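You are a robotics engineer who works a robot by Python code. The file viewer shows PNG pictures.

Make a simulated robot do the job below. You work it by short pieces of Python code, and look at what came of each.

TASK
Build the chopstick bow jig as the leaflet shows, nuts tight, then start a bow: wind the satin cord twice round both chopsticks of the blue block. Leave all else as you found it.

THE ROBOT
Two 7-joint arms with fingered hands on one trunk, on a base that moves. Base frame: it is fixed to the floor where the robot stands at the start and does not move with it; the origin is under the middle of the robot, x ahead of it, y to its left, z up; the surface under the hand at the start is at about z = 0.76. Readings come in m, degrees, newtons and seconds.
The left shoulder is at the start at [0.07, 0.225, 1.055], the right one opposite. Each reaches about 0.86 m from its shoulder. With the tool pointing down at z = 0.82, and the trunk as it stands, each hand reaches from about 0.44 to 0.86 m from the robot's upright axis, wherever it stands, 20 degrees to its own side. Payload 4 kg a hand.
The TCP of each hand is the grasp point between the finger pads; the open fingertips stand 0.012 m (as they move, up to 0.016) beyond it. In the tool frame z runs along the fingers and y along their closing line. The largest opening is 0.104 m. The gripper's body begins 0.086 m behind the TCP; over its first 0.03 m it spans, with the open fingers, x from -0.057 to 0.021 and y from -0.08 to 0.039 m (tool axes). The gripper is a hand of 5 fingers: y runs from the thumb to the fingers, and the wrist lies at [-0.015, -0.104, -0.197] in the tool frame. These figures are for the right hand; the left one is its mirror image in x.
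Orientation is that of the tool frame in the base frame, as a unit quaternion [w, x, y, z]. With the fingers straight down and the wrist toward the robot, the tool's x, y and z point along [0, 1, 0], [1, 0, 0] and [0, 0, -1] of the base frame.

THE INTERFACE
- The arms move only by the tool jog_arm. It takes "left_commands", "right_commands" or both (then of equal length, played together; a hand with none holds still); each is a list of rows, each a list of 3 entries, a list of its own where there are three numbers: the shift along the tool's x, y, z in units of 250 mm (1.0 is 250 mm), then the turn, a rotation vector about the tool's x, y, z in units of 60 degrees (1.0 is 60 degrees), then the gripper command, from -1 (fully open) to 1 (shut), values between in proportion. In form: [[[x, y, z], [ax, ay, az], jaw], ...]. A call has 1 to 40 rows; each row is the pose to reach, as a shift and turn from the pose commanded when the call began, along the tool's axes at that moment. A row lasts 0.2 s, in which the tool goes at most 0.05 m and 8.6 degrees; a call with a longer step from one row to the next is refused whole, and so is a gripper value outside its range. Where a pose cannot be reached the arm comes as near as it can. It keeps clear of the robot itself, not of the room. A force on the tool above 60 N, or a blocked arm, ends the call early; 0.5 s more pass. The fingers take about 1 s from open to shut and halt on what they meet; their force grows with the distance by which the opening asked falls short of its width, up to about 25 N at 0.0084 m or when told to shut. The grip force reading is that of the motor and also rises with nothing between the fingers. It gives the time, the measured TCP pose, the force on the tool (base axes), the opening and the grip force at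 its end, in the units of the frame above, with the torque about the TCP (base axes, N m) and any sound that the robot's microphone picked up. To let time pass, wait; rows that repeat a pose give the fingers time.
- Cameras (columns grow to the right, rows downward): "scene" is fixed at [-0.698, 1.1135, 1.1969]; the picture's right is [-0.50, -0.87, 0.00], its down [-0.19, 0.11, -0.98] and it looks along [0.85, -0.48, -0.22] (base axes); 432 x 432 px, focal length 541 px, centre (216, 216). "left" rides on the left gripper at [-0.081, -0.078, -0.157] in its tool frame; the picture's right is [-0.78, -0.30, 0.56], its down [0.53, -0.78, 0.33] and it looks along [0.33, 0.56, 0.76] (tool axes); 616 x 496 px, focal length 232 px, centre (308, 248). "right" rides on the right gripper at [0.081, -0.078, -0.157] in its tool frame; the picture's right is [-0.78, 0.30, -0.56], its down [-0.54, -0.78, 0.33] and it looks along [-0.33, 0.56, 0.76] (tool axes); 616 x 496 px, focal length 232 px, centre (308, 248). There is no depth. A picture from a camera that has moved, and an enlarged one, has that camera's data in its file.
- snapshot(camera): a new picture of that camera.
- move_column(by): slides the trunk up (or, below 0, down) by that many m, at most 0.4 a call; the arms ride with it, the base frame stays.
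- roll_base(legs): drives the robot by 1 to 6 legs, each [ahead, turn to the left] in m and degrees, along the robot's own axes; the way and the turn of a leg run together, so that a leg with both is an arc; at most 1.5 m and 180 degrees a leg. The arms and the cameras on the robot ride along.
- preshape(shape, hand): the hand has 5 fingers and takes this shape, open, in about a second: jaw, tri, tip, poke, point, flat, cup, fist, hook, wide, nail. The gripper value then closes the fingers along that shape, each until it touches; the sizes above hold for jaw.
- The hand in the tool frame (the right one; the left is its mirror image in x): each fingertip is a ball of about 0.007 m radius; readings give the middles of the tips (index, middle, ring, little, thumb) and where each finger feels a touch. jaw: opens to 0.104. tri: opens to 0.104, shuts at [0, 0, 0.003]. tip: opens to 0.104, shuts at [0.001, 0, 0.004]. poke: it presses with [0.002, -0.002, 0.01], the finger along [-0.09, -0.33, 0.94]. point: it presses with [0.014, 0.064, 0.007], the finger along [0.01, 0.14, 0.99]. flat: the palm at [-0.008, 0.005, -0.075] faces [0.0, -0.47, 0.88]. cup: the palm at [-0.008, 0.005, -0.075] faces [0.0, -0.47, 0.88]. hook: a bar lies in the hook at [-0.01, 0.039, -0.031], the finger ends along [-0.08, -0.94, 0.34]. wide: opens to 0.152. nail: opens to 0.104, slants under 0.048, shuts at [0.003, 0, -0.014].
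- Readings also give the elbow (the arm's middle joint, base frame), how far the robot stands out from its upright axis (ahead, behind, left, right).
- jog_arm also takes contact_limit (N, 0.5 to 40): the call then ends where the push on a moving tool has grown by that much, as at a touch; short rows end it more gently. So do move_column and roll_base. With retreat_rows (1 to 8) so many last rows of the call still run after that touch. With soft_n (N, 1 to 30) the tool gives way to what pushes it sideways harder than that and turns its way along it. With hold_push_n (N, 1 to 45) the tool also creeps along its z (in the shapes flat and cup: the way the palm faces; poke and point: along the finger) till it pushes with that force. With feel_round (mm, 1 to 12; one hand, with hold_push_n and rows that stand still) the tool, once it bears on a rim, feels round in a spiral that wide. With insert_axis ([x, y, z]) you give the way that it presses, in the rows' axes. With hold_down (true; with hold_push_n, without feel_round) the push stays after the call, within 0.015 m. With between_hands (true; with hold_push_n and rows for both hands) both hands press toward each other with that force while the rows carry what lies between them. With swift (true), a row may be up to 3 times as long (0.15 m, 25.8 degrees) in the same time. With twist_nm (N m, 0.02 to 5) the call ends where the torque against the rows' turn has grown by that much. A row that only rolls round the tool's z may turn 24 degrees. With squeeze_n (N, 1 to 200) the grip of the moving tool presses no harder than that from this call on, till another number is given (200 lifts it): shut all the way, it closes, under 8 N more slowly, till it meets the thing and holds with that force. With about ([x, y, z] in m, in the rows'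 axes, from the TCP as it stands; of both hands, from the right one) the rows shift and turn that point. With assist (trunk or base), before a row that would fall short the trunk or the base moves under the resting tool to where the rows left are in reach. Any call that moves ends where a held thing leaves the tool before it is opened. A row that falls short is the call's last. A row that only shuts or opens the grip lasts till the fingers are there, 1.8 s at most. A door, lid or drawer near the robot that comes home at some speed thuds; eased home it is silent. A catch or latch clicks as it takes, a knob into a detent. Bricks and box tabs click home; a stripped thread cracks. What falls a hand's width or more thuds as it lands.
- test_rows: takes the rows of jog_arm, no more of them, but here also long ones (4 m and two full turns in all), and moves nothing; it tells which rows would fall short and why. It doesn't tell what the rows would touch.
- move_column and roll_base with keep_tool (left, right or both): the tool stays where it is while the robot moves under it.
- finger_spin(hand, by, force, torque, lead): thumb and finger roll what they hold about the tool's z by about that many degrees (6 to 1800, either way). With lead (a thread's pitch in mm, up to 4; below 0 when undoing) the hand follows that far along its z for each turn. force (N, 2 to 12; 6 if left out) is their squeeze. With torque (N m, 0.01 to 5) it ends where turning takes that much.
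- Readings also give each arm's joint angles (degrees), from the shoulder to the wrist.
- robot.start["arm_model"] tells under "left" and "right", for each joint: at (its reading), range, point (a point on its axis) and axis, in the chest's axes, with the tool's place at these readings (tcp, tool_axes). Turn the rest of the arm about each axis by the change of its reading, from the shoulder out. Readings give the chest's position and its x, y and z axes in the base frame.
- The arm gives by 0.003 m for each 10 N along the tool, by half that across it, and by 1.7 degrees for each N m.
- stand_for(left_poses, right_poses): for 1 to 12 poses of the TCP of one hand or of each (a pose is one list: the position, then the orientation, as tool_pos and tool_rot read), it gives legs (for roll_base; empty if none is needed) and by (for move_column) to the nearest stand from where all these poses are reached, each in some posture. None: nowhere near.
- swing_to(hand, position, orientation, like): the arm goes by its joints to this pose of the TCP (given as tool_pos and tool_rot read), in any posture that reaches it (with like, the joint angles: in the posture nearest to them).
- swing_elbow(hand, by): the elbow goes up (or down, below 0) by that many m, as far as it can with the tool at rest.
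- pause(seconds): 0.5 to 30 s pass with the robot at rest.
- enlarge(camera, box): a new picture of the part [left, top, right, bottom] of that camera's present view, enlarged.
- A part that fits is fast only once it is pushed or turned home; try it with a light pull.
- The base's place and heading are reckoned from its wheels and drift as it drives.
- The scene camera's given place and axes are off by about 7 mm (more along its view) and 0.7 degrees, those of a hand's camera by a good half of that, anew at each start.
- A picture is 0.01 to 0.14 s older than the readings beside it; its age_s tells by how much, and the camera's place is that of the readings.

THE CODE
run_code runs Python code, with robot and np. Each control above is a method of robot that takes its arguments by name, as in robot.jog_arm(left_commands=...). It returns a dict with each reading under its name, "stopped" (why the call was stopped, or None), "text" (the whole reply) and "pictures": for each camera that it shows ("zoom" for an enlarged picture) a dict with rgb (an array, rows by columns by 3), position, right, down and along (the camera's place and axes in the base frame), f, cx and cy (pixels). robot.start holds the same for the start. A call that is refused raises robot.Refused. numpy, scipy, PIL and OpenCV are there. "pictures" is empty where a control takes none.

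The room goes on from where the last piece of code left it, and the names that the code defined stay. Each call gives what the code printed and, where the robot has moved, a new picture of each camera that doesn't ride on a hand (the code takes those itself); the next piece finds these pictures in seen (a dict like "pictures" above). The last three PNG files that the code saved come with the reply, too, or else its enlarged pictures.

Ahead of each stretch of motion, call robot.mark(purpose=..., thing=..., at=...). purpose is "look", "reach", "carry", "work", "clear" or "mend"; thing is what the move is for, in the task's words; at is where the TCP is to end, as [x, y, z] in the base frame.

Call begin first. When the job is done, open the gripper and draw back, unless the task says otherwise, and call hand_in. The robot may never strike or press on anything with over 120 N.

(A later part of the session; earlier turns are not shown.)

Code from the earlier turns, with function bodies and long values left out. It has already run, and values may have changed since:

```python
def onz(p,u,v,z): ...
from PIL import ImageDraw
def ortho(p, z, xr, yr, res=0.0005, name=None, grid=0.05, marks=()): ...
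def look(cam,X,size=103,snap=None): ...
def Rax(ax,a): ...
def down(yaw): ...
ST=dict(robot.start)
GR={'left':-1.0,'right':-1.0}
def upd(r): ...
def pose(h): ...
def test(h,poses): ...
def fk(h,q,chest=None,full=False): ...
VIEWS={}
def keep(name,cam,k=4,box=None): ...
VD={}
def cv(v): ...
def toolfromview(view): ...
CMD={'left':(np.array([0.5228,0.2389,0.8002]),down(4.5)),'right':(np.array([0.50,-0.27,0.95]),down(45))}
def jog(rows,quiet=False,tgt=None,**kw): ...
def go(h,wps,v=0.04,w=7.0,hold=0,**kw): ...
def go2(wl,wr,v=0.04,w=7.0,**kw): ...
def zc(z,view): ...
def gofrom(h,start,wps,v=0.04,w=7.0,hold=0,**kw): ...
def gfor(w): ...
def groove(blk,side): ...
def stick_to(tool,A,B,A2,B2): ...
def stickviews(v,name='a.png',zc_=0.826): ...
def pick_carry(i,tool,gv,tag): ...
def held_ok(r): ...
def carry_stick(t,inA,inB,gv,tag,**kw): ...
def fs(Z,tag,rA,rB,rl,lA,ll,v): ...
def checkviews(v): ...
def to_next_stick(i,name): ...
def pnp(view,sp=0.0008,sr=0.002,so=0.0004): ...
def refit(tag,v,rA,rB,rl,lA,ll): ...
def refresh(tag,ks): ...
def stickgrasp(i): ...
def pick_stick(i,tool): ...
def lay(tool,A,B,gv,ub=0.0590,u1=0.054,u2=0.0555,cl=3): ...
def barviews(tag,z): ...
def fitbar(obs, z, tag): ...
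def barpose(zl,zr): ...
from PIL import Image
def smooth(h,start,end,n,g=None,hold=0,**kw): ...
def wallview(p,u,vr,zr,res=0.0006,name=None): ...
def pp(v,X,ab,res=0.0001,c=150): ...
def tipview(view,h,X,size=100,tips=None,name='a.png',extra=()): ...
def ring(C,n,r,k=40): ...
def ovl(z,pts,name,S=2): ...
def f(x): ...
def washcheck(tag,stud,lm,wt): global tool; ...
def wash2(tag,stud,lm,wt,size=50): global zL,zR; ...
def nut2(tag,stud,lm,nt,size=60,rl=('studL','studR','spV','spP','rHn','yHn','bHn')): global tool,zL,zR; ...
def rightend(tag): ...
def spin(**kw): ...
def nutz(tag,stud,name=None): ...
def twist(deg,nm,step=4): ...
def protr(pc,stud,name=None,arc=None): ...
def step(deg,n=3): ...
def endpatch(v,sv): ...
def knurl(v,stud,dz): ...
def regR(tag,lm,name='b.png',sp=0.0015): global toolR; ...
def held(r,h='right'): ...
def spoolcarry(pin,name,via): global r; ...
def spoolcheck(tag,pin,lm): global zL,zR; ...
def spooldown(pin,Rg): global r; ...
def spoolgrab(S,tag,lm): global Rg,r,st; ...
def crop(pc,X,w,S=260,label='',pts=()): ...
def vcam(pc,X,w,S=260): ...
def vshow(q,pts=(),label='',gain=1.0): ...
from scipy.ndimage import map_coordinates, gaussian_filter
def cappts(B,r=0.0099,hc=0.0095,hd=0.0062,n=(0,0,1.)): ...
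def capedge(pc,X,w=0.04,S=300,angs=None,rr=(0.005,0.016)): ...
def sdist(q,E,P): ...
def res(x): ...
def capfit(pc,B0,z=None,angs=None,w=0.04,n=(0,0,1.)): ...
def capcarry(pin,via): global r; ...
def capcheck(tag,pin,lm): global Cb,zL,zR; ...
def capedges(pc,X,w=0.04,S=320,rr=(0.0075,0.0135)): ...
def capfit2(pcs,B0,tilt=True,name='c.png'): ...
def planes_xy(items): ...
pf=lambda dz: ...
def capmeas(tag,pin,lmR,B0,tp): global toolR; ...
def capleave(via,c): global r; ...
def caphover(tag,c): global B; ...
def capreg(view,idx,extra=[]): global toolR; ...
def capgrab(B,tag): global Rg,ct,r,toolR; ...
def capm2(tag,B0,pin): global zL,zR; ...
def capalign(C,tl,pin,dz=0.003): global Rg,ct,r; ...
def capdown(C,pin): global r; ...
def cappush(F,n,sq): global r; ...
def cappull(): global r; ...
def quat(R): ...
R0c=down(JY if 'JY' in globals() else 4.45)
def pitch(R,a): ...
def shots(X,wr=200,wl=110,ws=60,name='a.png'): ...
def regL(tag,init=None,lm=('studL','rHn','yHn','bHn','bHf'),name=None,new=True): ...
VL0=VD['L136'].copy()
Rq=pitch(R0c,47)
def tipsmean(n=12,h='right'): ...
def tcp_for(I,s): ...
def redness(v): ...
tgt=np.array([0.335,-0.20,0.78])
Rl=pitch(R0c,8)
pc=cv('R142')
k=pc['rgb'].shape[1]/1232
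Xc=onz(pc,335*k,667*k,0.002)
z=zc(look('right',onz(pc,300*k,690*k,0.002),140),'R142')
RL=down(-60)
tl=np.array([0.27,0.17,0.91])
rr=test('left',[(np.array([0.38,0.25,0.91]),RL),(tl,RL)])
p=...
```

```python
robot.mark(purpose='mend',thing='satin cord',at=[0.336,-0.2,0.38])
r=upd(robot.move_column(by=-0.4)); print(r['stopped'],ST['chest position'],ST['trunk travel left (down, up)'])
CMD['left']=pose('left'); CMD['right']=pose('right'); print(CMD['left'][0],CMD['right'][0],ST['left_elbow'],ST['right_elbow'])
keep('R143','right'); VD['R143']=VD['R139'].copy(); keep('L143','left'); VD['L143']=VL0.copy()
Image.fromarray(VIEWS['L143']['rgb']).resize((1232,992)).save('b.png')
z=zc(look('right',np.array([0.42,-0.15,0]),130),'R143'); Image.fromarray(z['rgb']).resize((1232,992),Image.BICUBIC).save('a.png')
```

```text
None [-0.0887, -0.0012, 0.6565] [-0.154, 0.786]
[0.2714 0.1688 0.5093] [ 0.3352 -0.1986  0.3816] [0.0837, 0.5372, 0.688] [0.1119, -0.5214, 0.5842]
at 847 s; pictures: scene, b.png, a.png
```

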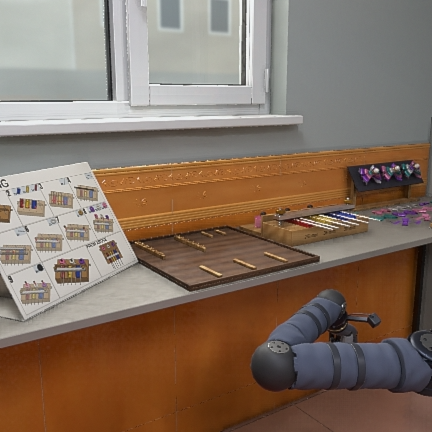

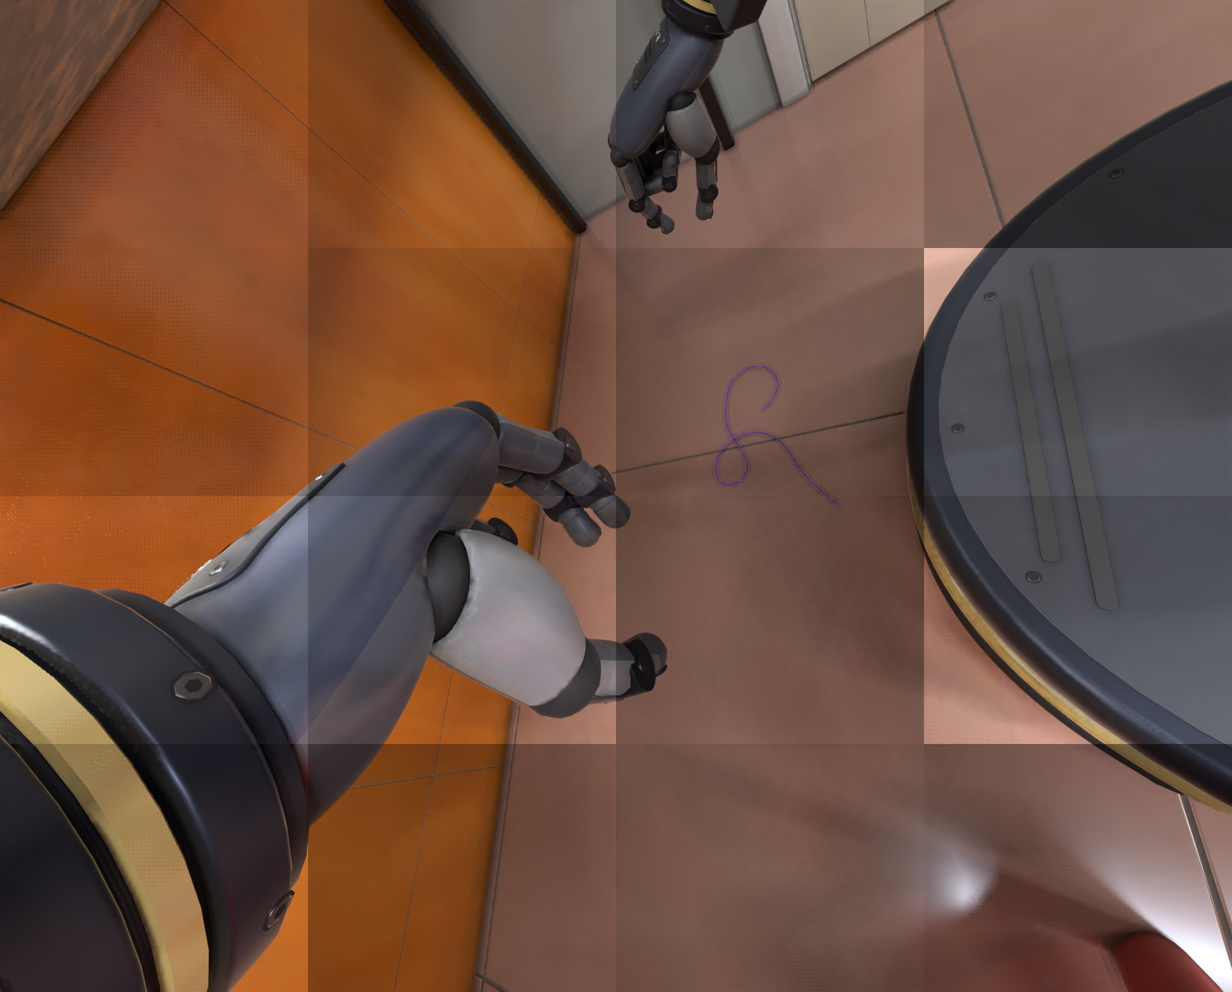

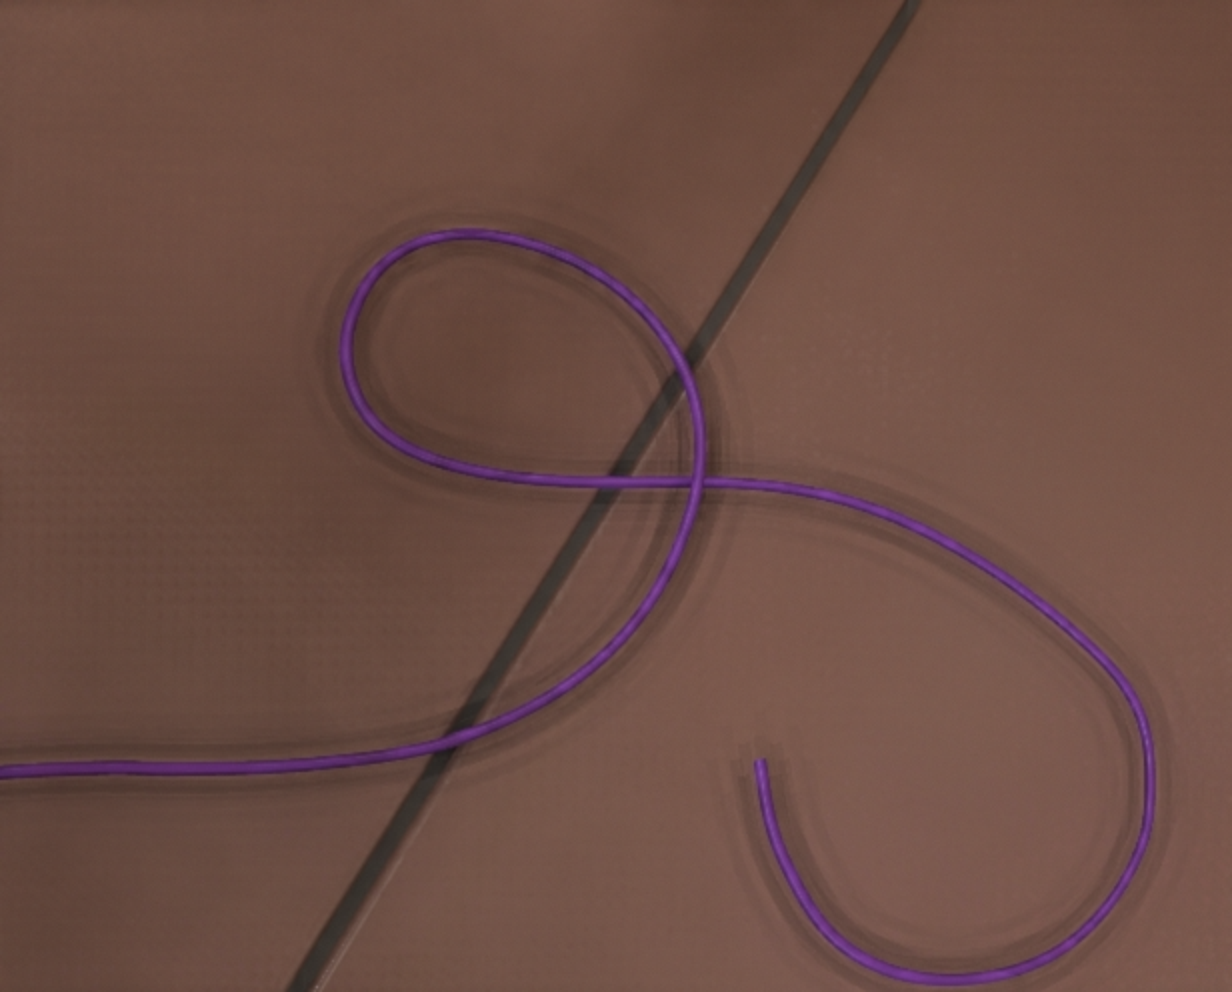

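```python
def pitchy(yaw,a):
    y=np.radians(yaw); return Rax([-np.sin(y),np.cos(y),0],-a)@down(yaw)
def stoolgap(h='left'):
    P=fk(h,ST[h+'_joint angles'],full=True)[2]; S=np.vstack([np.linspace(P[i],P[i+1],8) for i in range(1,6)])
    c=np.array([0.053,0.571]); e1=np.array([0.708,0.706]); e2=np.array([0.706,-0.708]); out=[]
    for p in S:
        hw=0.155-0.045*min(max(p[2],0),0.47)/0.47
        d=np.maximum([abs((p[:2]-c)@e1)-hw,abs((p[:2]-c)@e2)-hw,p[2]-0.47],0); out.append(np.linalg.norm(d))
    return round(min(out)-0.065,3)
wl=[((0.30,0.12,0.43),RL,None,0.04),((0.41,-0.04,0.30),RL,None,0.04)]
wr=[((0.36,-0.28,0.32),pitchy(10,18),None,0.04),((0.39,-0.34,0.25),pitchy(15,30),None,0.04)]
a=test('left',[(np.array(w[0]),w[1]) for w in wl]); b=test('right',[(np.array(w[0]),w[1]) for w in wr])
if 'every row' in a['text'] and 'every row' in b['text']:
    r=go2(wl,wr); print(ST['left_elbow'],stoolgap(),ST['right_elbow'])
```

```text
every row is in reach
left fingertips at the last pose, as now bent (base frame): [[0.418, -0.07, 0.296], [0.432, -0.061, 0.296], [0.428, -0.021, 0.356], [0.437, -0.014, 0.362], [0.393, -0.012, 0.297]]
every row is in reach
right fingertips at the last pose, as now bent (base frame): [[0.408, -0.337, 0.256], [0.367, -0.357, 0.289], [0.365, -0.375, 0.295], [0.363, -0.386, 0.301], [0.376, -0.346, 0.239]]
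t=849.3 left: pos [ 0.4094 -0.0408  0.3007] yaw -59.87 z [-0.0005  0.0019 -1.    ] F [0.1, 0.2, 0.3] T [-0.03, 0.01, 0.02] w 0.0468 g 0.0 stop None
    meas-cmd mm [-0.6 -0.8  0.7] deg [0.11 0.03 0.13]
t=849.3 right: pos [ 0.3906 -0.3431  0.2515] yaw 15.13 z [ 0.4777  0.1238 -0.8698] F [-0.6, -0.3, -0.6] T [-0.02, 0.0, 0.01] w 0.0196 g 0.1 stop None
    left joints allow a turn about the tool's z of: [10.0, -160.0] | right joints allow a turn about the tool's z of: [170.0, -30.0]
    meas-cmd mm [ 0.6 -3.1  1.5] deg [-0.36  0.35 -0.02]
[0.2835, 0.3389, 0.5943] 0.154 [0.0332, -0.5438, 0.5796]
at 849 s; pictures: scene
```

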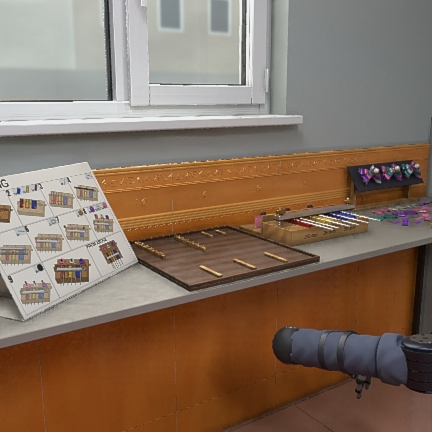

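```python
r=upd(robot.move_column(by=-0.14)); print(r['stopped'],ST['chest position'],ST['trunk travel left (down, up)'],stoolgap())
CMD['left']=pose('left'); CMD['right']=pose('right'); print(CMD['left'][0],CMD['right'][0],ST['left_elbow'],ST['right_elbow'])
keep('R144','right'); VD['R144']=VD['R139'].copy(); keep('L144','left'); VD['L144']=VL0.copy()
X0=np.array([0.427,-0.154,0.002])
zL=zc(look('left',X0+[0,0.02,0],103),'L144'); zR=zc(look('right',X0+[0,0.02,0],103),'R144')
ovl(zL,[X0],'a.png'); ovl(zR,[X0],'b.png')
Image.fromarray(VIEWS['R144']['rgb']).resize((1232,992)).save('c.png')
```

```text
None [-0.0884, -0.0006, 0.5204] [-0.014, 0.926] 0.086
[ 0.4097 -0.0403  0.1615] [ 0.3902 -0.3431  0.1114] [0.2825, 0.34, 0.4557] [0.0303, -0.5444, 0.4434]
at 852 s; pictures: scene, a.png, b.png, c.png
```

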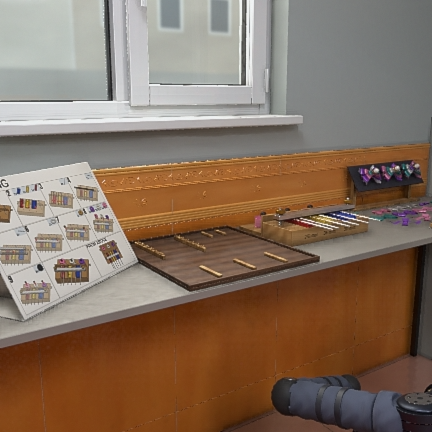

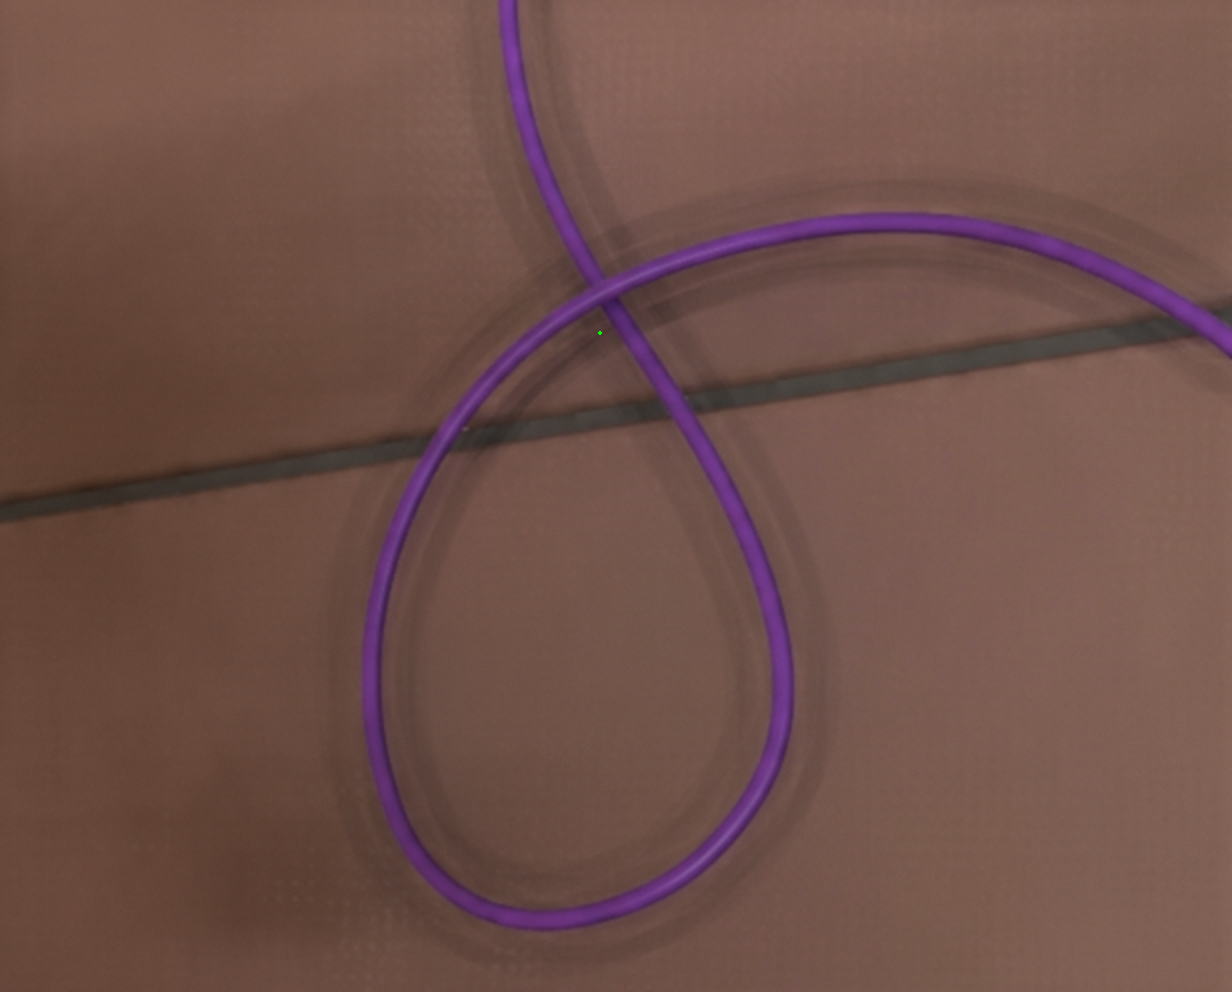

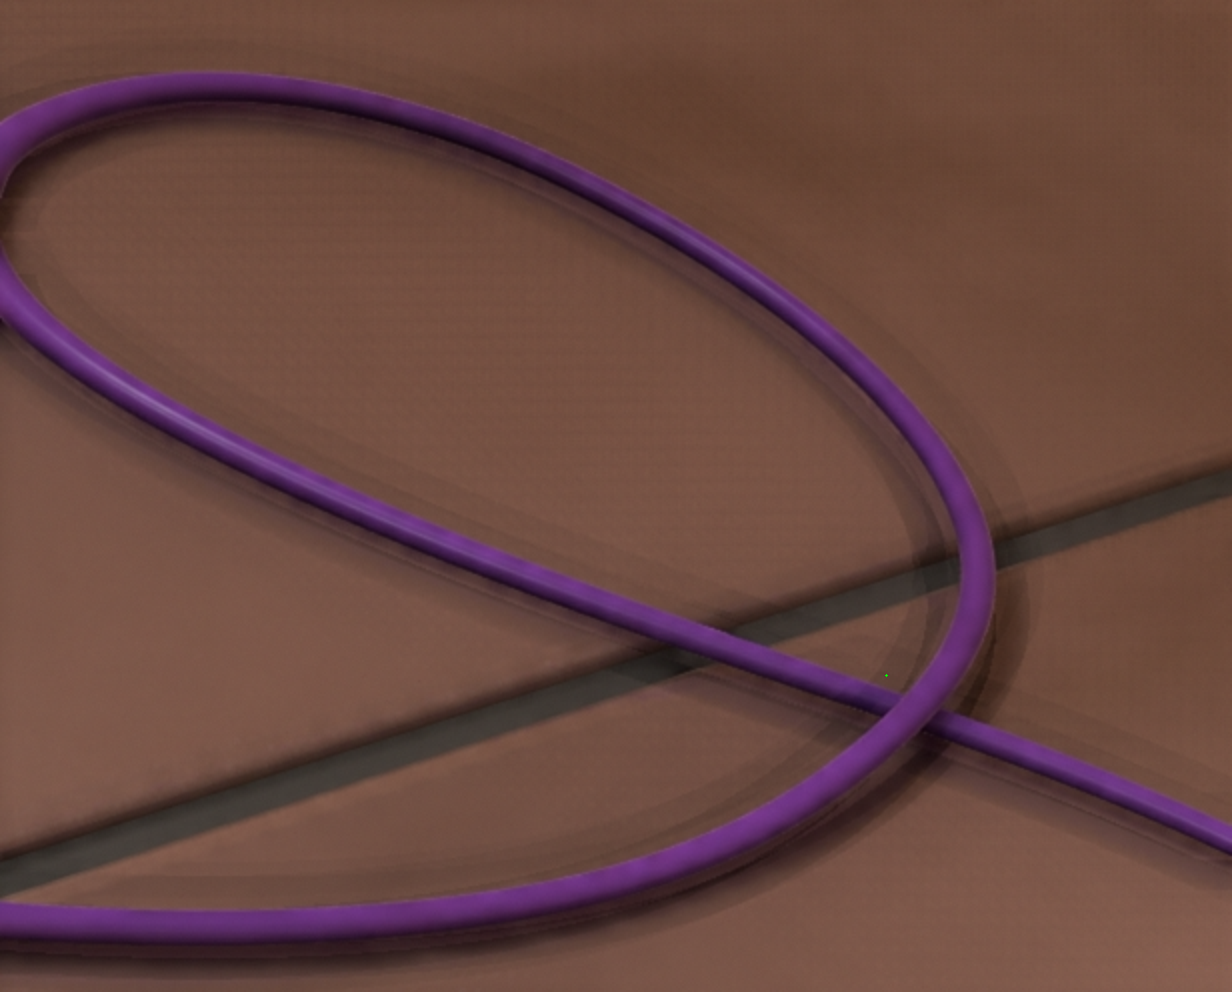

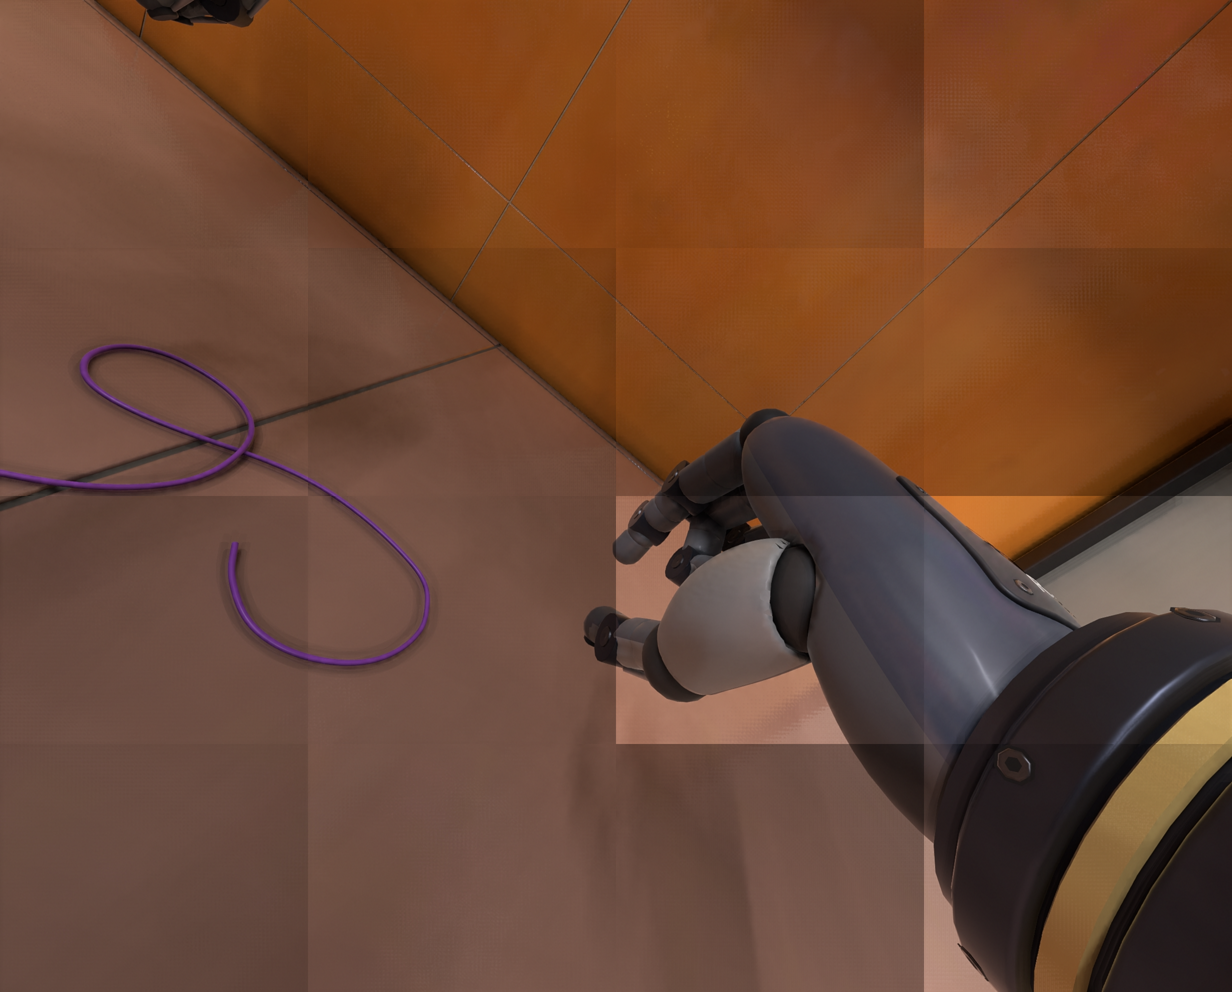

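```python
from scipy.interpolate import splprep, splev
from scipy.spatial import cKDTree
def purple(rgb):
    a=rgb.astype(float); return np.clip((a[...,2]-a[...,1])/(a.sum(2)+40),0,1)
def trace(pc,ctrl,n=200,hw=14):
    g=gaussian_filter(purple(pc['rgb']),0.8); P=np.array(ctrl,float)
    for it in range(3):
        tck,u=splprep(P.T,s=0 if it==0 else len(P)*0.15,k=min(3,len(P)-1)); t=np.linspace(0,1,n)
        P=np.array(splev(t,tck)).T; D=np.array(splev(t,tck,der=1)).T; D/=np.linalg.norm(D,axis=1)[:,None]; N=np.stack([-D[:,1],D[:,0]],1)
        o=np.arange(-hw,hw+.1,0.25); Q=P[:,None]+o[None,:,None]*N[:,None]
        pr=map_coordinates(g,[Q[...,1]-0.5,Q[...,0]-0.5],order=1,mode='nearest'); pr=np.clip((pr-0.25*pr.max(1,keepdims=True))/(0.3*pr.max(1,keepdims=True)+1e-6),0,1)
        w=pr.sum(1); off_=(pr*o).sum(1)/(w+1e-6); ok=(w<1.35*np.median(w)+8)&(w>2)
        P=(P+off_[:,None]*N)[ok]
    return P
cl=np.array([(1225,340),(1050,250),(900,223),(750,238),(610,290),(490,380),(400,520),(372,680),(400,830),(540,920),(700,865),(785,700),(750,540),(680,405),(560,215),(510,40)])/2
cr=np.array([(10,917),(250,925),(500,905),(750,830),(915,715),(978,580),(900,410),(700,245),(450,125),(220,85),(30,128)])/2
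cr2=np.array([(15,295),(150,405),(400,525),(700,635),(850,692),(1000,745),(1220,835)])/2
PLc=trace(zL,cl,300,10); PRc=trace(zR,cr,300,12); PRc2=trace(zR,cr2,150,12)
def flo(pc,P,z): return np.array([onz(pc,u,v,z) for u,v in P])
A=flo(zL,PLc,0.0012); B1=flo(zR,PRc,0.0012); B2=flo(zR,PRc2,0.0012)
jL=flo(zL,np.array([(0,510),(1150,328)])/2,0); jR=flo(zR,np.array([(0,877),(1232,478)])/2,0)
print(jL,jR)
im=Image.new('RGB',(1000,1000),'white'); d=ImageDraw.Draw(im)
f=lambda p:((-0.06-p[1])*8000,(0.47-p[0])*8000)
for S,c in ((A,'red'),(B1,'blue'),(B2,'blue')):
    for p in S: u,v=f(p); d.ellipse([u-1,v-1,u+1,v+1],fill=c)
d.line([*f(jL[0]),*f(jL[1])],fill='red'); d.line([*f(jR[0]),*f(jR[1])],fill='blue'); im.save('a.png')
```

```text
[[ 0.5182 -0.1366  0.    ]
 [ 0.3612 -0.1482  0.    ]] [[ 0.3659 -0.1489 -0.    ]
 [ 0.4793 -0.1406  0.    ]]
at 852 s; pictures: a.png
```

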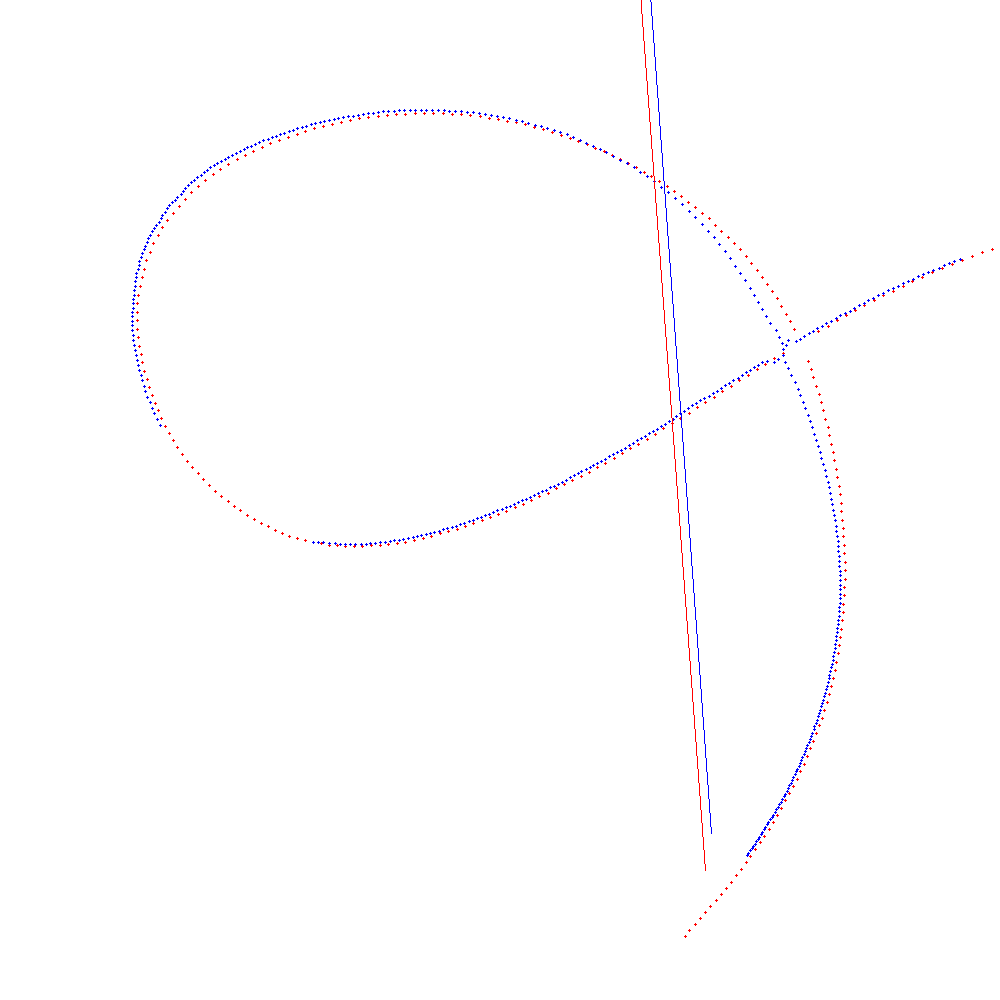

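```python
Gf=np.array([0.438,-0.151,0.0035]); RN=down(-55)
a=test('left',[(Gf+[0,0,0.03],RN),(Gf+[0,0,-0.012],RN)]); b=test('right',[(np.array([0.40,-0.345,0.045]),pitchy(15,34))])
if 'every row' in a['text'] and 'every row' in b['text']:
    robot.mark(purpose='mend',thing='satin cord',at=[0.438,-0.151,0.0])
    r=upd(robot.preshape(shape='nail',hand='left')); GR['left']=-1
    r=go2([(Gf+[-0.006,0.025,0.07],RN,gfor(0.04),0.035),(Gf+[0,0,0.016],RN,gfor(0.013),0.015)],[((0.40,-0.345,0.045),pitchy(15,34),None,0.02)])
    print(ST['left_fingertips'],stoolgap(),ST['left_elbow'])
    keep('R145','right'); VD['R145']=VD['R139'].copy(); keep('L145','left'); VD['L145']=VL0.copy()
    tipview('L145','left',Gf+[0,0,0.012],103,extra=[Gf],name='a.png')
    zR=zc(look('right',Gf+[0,0,0.014],103),'R145'); ovl(zR,[Gf],'b.png')
```

```text
every row is in reach
left fingertips at the last pose, as now bent (base frame): [[0.448, -0.18, -0.013], [0.462, -0.171, -0.013], [0.454, -0.131, 0.047], [0.463, -0.123, 0.053], [0.419, -0.125, -0.012]]
every row is in reach
right fingertips at the last pose, as now bent (base frame): [[0.417, -0.341, 0.051], [0.374, -0.361, 0.081], [0.372, -0.379, 0.086], [0.37, -0.391, 0.091], [0.387, -0.349, 0.031]]
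t=854.8 left: pos [ 0.4375 -0.1499  0.02  ] yaw -54.98 z [-0.0019 -0.0006 -1.    ] F [0.6, 0.4, -0.4] T [0.01, 0.0, 0.03] w 0.0165 g 1.4 stop None
    meas-cmd mm [-0.5  1.1  0.5] deg [-0.03  0.11  0.02]
t=854.8 right: pos [ 0.401  -0.3453  0.0441] yaw 15.07 z [ 0.5392  0.1435 -0.8299] F [0.7, 0.6, 0.2] T [0.01, 0.0, 0.02] w 0.0196 g 0.1 stop None
    left joints allow a turn about the tool's z of: [0.0, -60.0] | right joints allow a turn about the tool's z of: [200.0, -90.0]
    meas-cmd mm [ 1.  -0.3 -0.9] deg [-0.1   0.06  0.02]
[[-0.0036, 0.0149, -0.013], [0.0083, -0.0044, -0.0469], [0.0249, -0.0073, -0.0555], [0.0361, -0.0072, -0.0624], [-0.0025, -0.0162, -0.0143]] 0.129 [0.269, 0.1922, 0.3547]
at 855 s; pictures: scene, a.png, b.png
```

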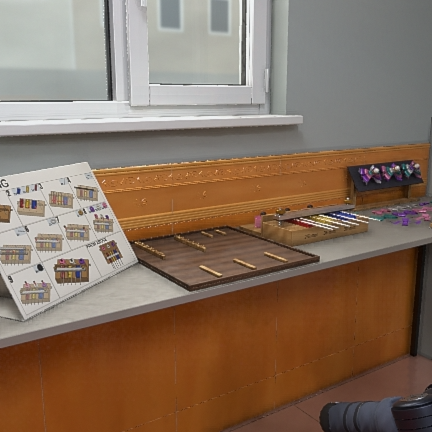

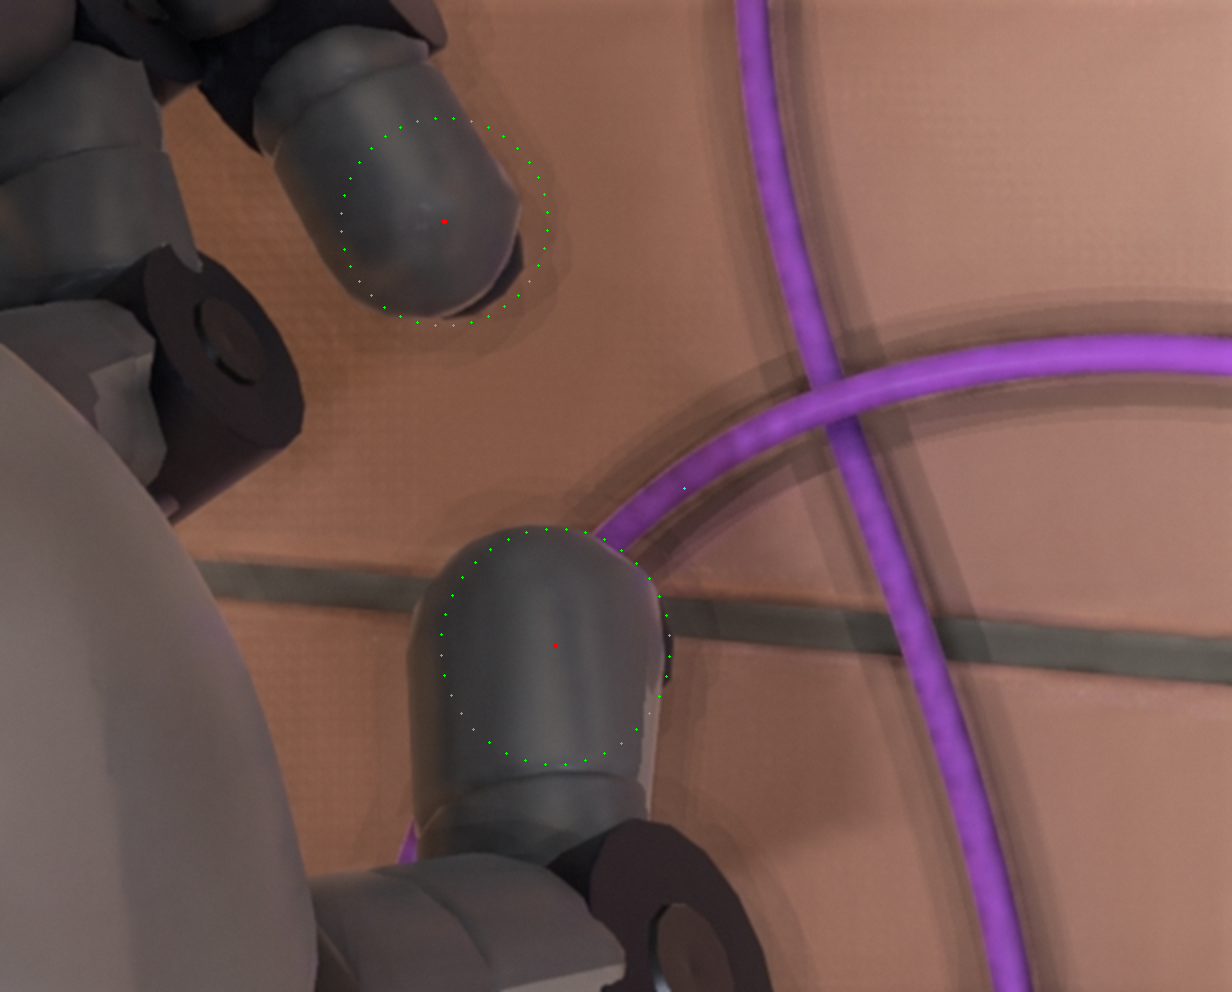

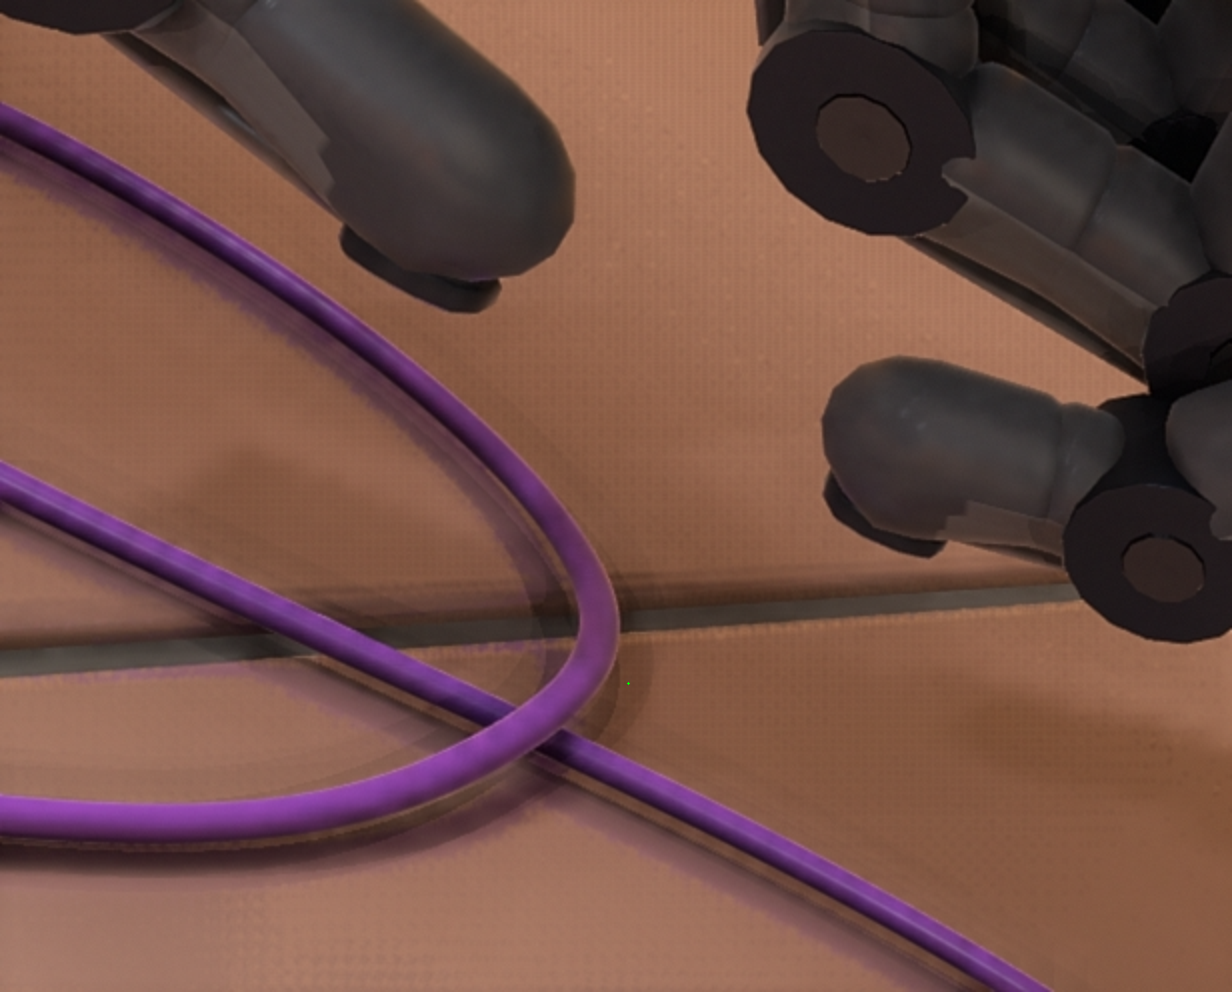

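```python
toolL=toolfromview('L145'); print(toolL[0],pose('left')[0])
tg=np.array([Gf[0],Gf[1],0])-RN@np.array([-0.003,-0.0006,0])
r=gofrom('left',toolL,[(tg+[0,0,0.002],RN,None,0.006),(tg+[0,0,-0.004],RN,None,0.003),(tg+[0,0,-0.014],RN,None,0.0015)],contact_limit=3)
pA=pose('left')[0].copy()
if r['stopped']:
    r=jog({'left':[[[0,0,0],[0,0,0],GR['left']]]*2+[[[0,0,0],[0,0,0],gfor(0.004)]]*5},hold_push_n=3,squeeze_n=5)
print(ST['left_fingertips'],(pose('left')[0]-pA)*1000)
def fl(name='a.png',X=None,wl=70,wr=70):
    X=Gf+[0,0,0.003] if X is None else X
    a=zc(look('left',X,wl),'L145'); b=zc(look('right',X,wr),'R145')
    Image.fromarray(a['rgb']).resize((1232,992),Image.BICUBIC).save('a.png')
    q=vcam(b,X,0.05,1000); vshow(q,gain=1.3).save('b.png')
fl()
```

```text
[ 0.4371 -0.1487  0.0187] [ 0.4375 -0.1499  0.02  ]
t=857.3 left: pos [ 0.4419 -0.1526 -0.0064] yaw -54.98 z [-0.0013 -0.0025 -1.    ] F [-0.5, 0.1, 1.1] T [0.01, -0.01, 0.0] w 0.0147 g 0.0 stop stopped in row 10 (left hand): the force on the tool changed by as much as was asked; the commanded pose now lies on the row's line, as far along as the tool got
    left_touch: [[-0.0068, 0.0122, -0.0069], -, -, -, -] | left joints allow a turn about the tool's z of: [0.0, -50.0] | stopped in row 10 (left hand): the force on the tool changed by as much as was asked; the commanded pose now lies on the row's line, as far along as the tool got
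    meas-cmd mm [0. 0. 0.] deg [0. 0. 0.]
t=860.0 left: pos [ 0.4419 -0.1531 -0.0063] yaw -54.98 z [-0.0026 -0.005  -1.    ] F [-2.5, 1.7, 6.0] T [-0.07, 0.01, -0.02] w 0.0047 g 0.1 stop None
    left_mean force: [-0.21, 0.29, 2.6] | left_touch: [[-0.0057, 0.0135, -0.0069], -, -, -, [-0.0005, -0.0058, -0.007]] | right_mean force: [0.23, -0.1, -0.02] | left joints allow a turn about the tool's z of: [0.0, -50.0]
    meas-cmd mm [0. 0. 0.] deg [0. 0. 0.]
[[-0.0037, 0.0085, -0.0144], [0.0086, -0.0043, -0.0482], [0.0249, -0.0073, -0.0555], [0.0361, -0.0072, -0.0624], [-0.004, -0.0097, -0.016]] [ 0.  -0.5  0.1]
at 860 s; pictures: scene, a.png, b.png
```

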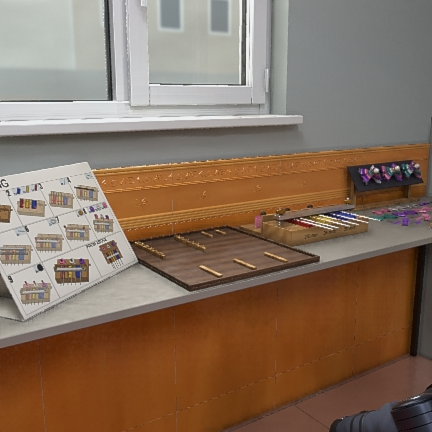

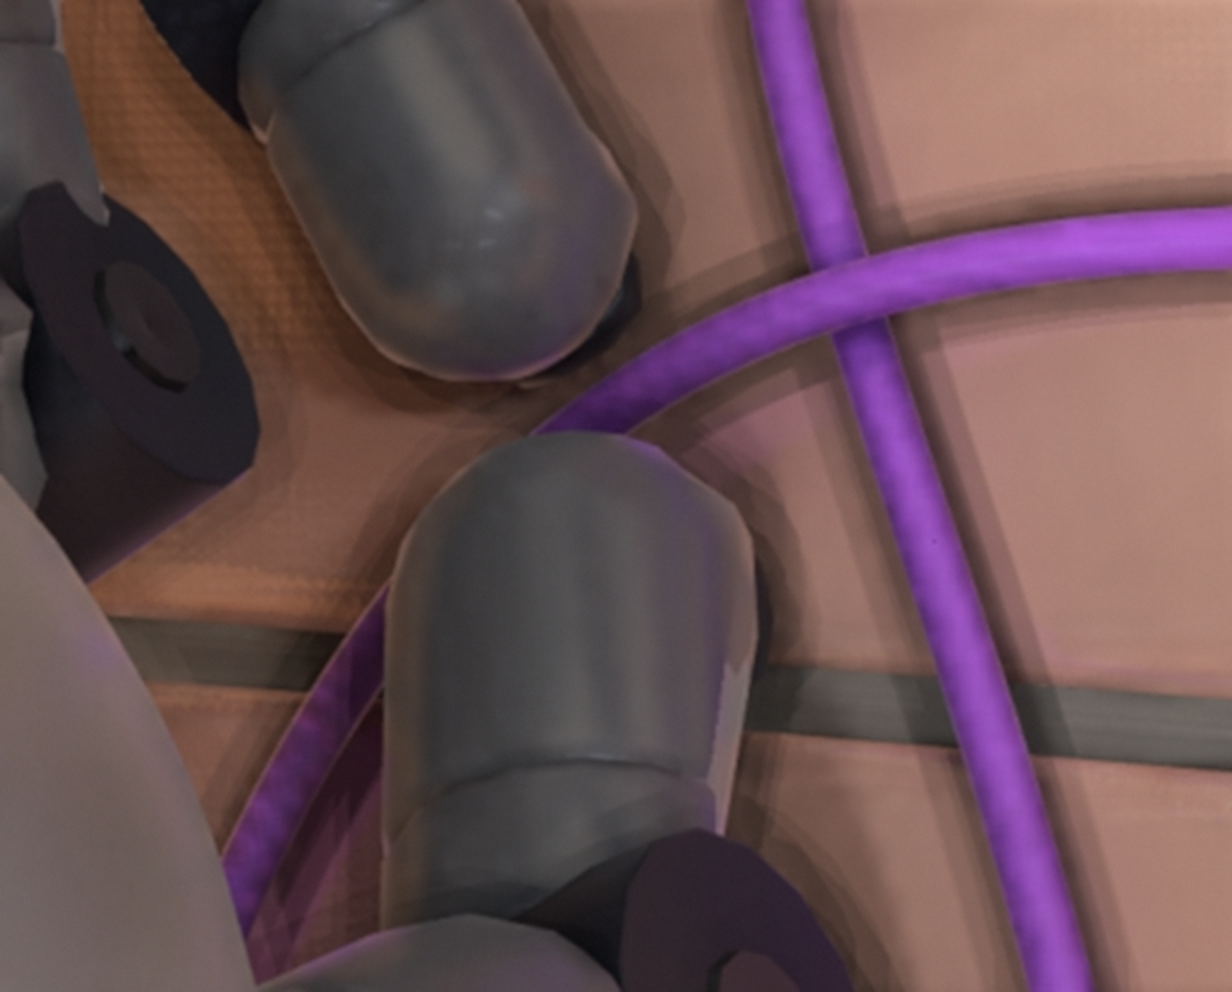

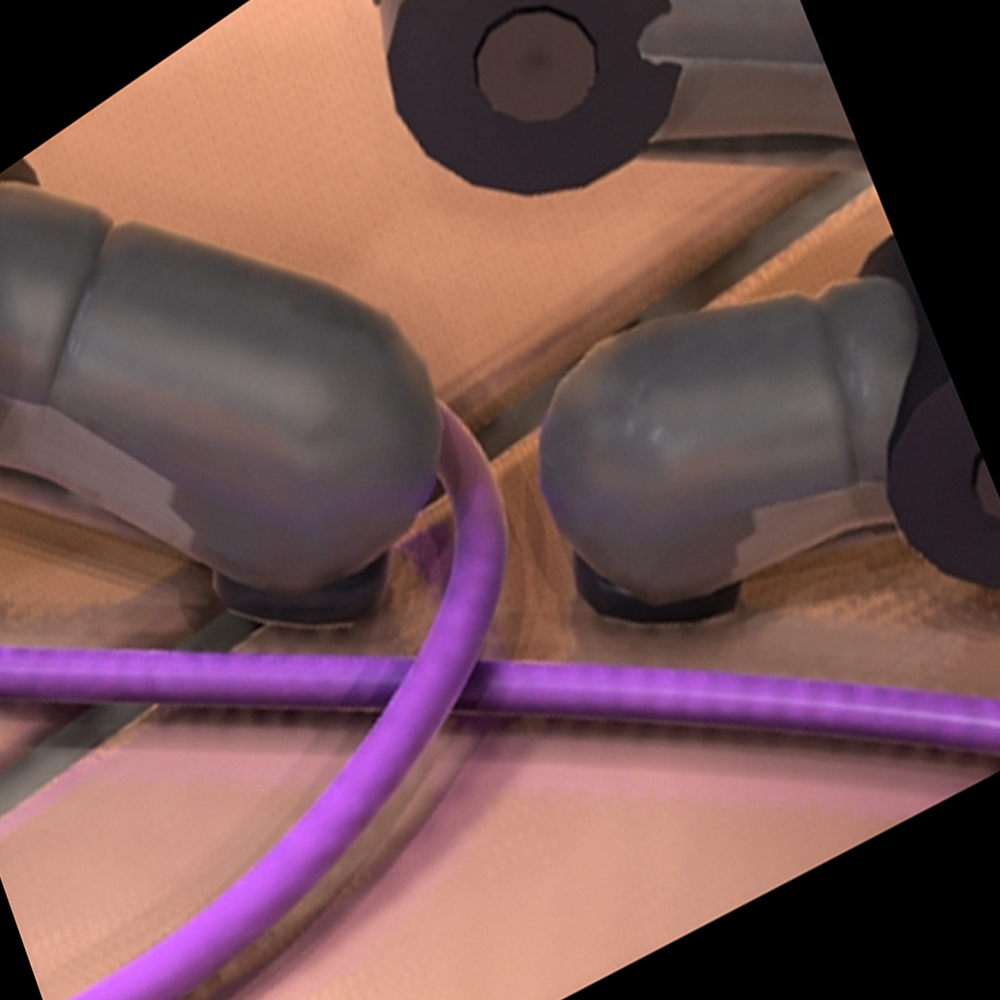

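```python
r=jog({'left':[[[0,0,0],[0,0,0],1.0]]*4},hold_push_n=3,squeeze_n=14)
print(ST['left_fingertips'])
fl()
```

```text
t=861.3 left: pos [ 0.4417 -0.1536 -0.0061] yaw -54.98 z [-0.0013 -0.0025 -1.    ] F [0.4, -1.9, 2.5] T [-0.05, 0.0, 0.0] w 0.0 g 14.2 stop None
    left_mean force: [0.82, -1.09, 3.44] | left_touch: [[-0.0064, 0.0089, -0.0062], -, -, -, -] | right_mean force: [0.13, -0.03, -0.05] | left joints allow a turn about the tool's z of: [0.0, -50.0]
    meas-cmd mm [0. 0. 0.] deg [0. 0. 0.]
[[-0.0041, 0.0065, -0.0121], [0.0089, -0.0041, -0.0515], [0.0249, -0.0068, -0.0589], [0.0361, -0.0083, -0.0659], [-0.0025, -0.0056, -0.0136]]
at 861 s; pictures: scene, a.png, b.png
```

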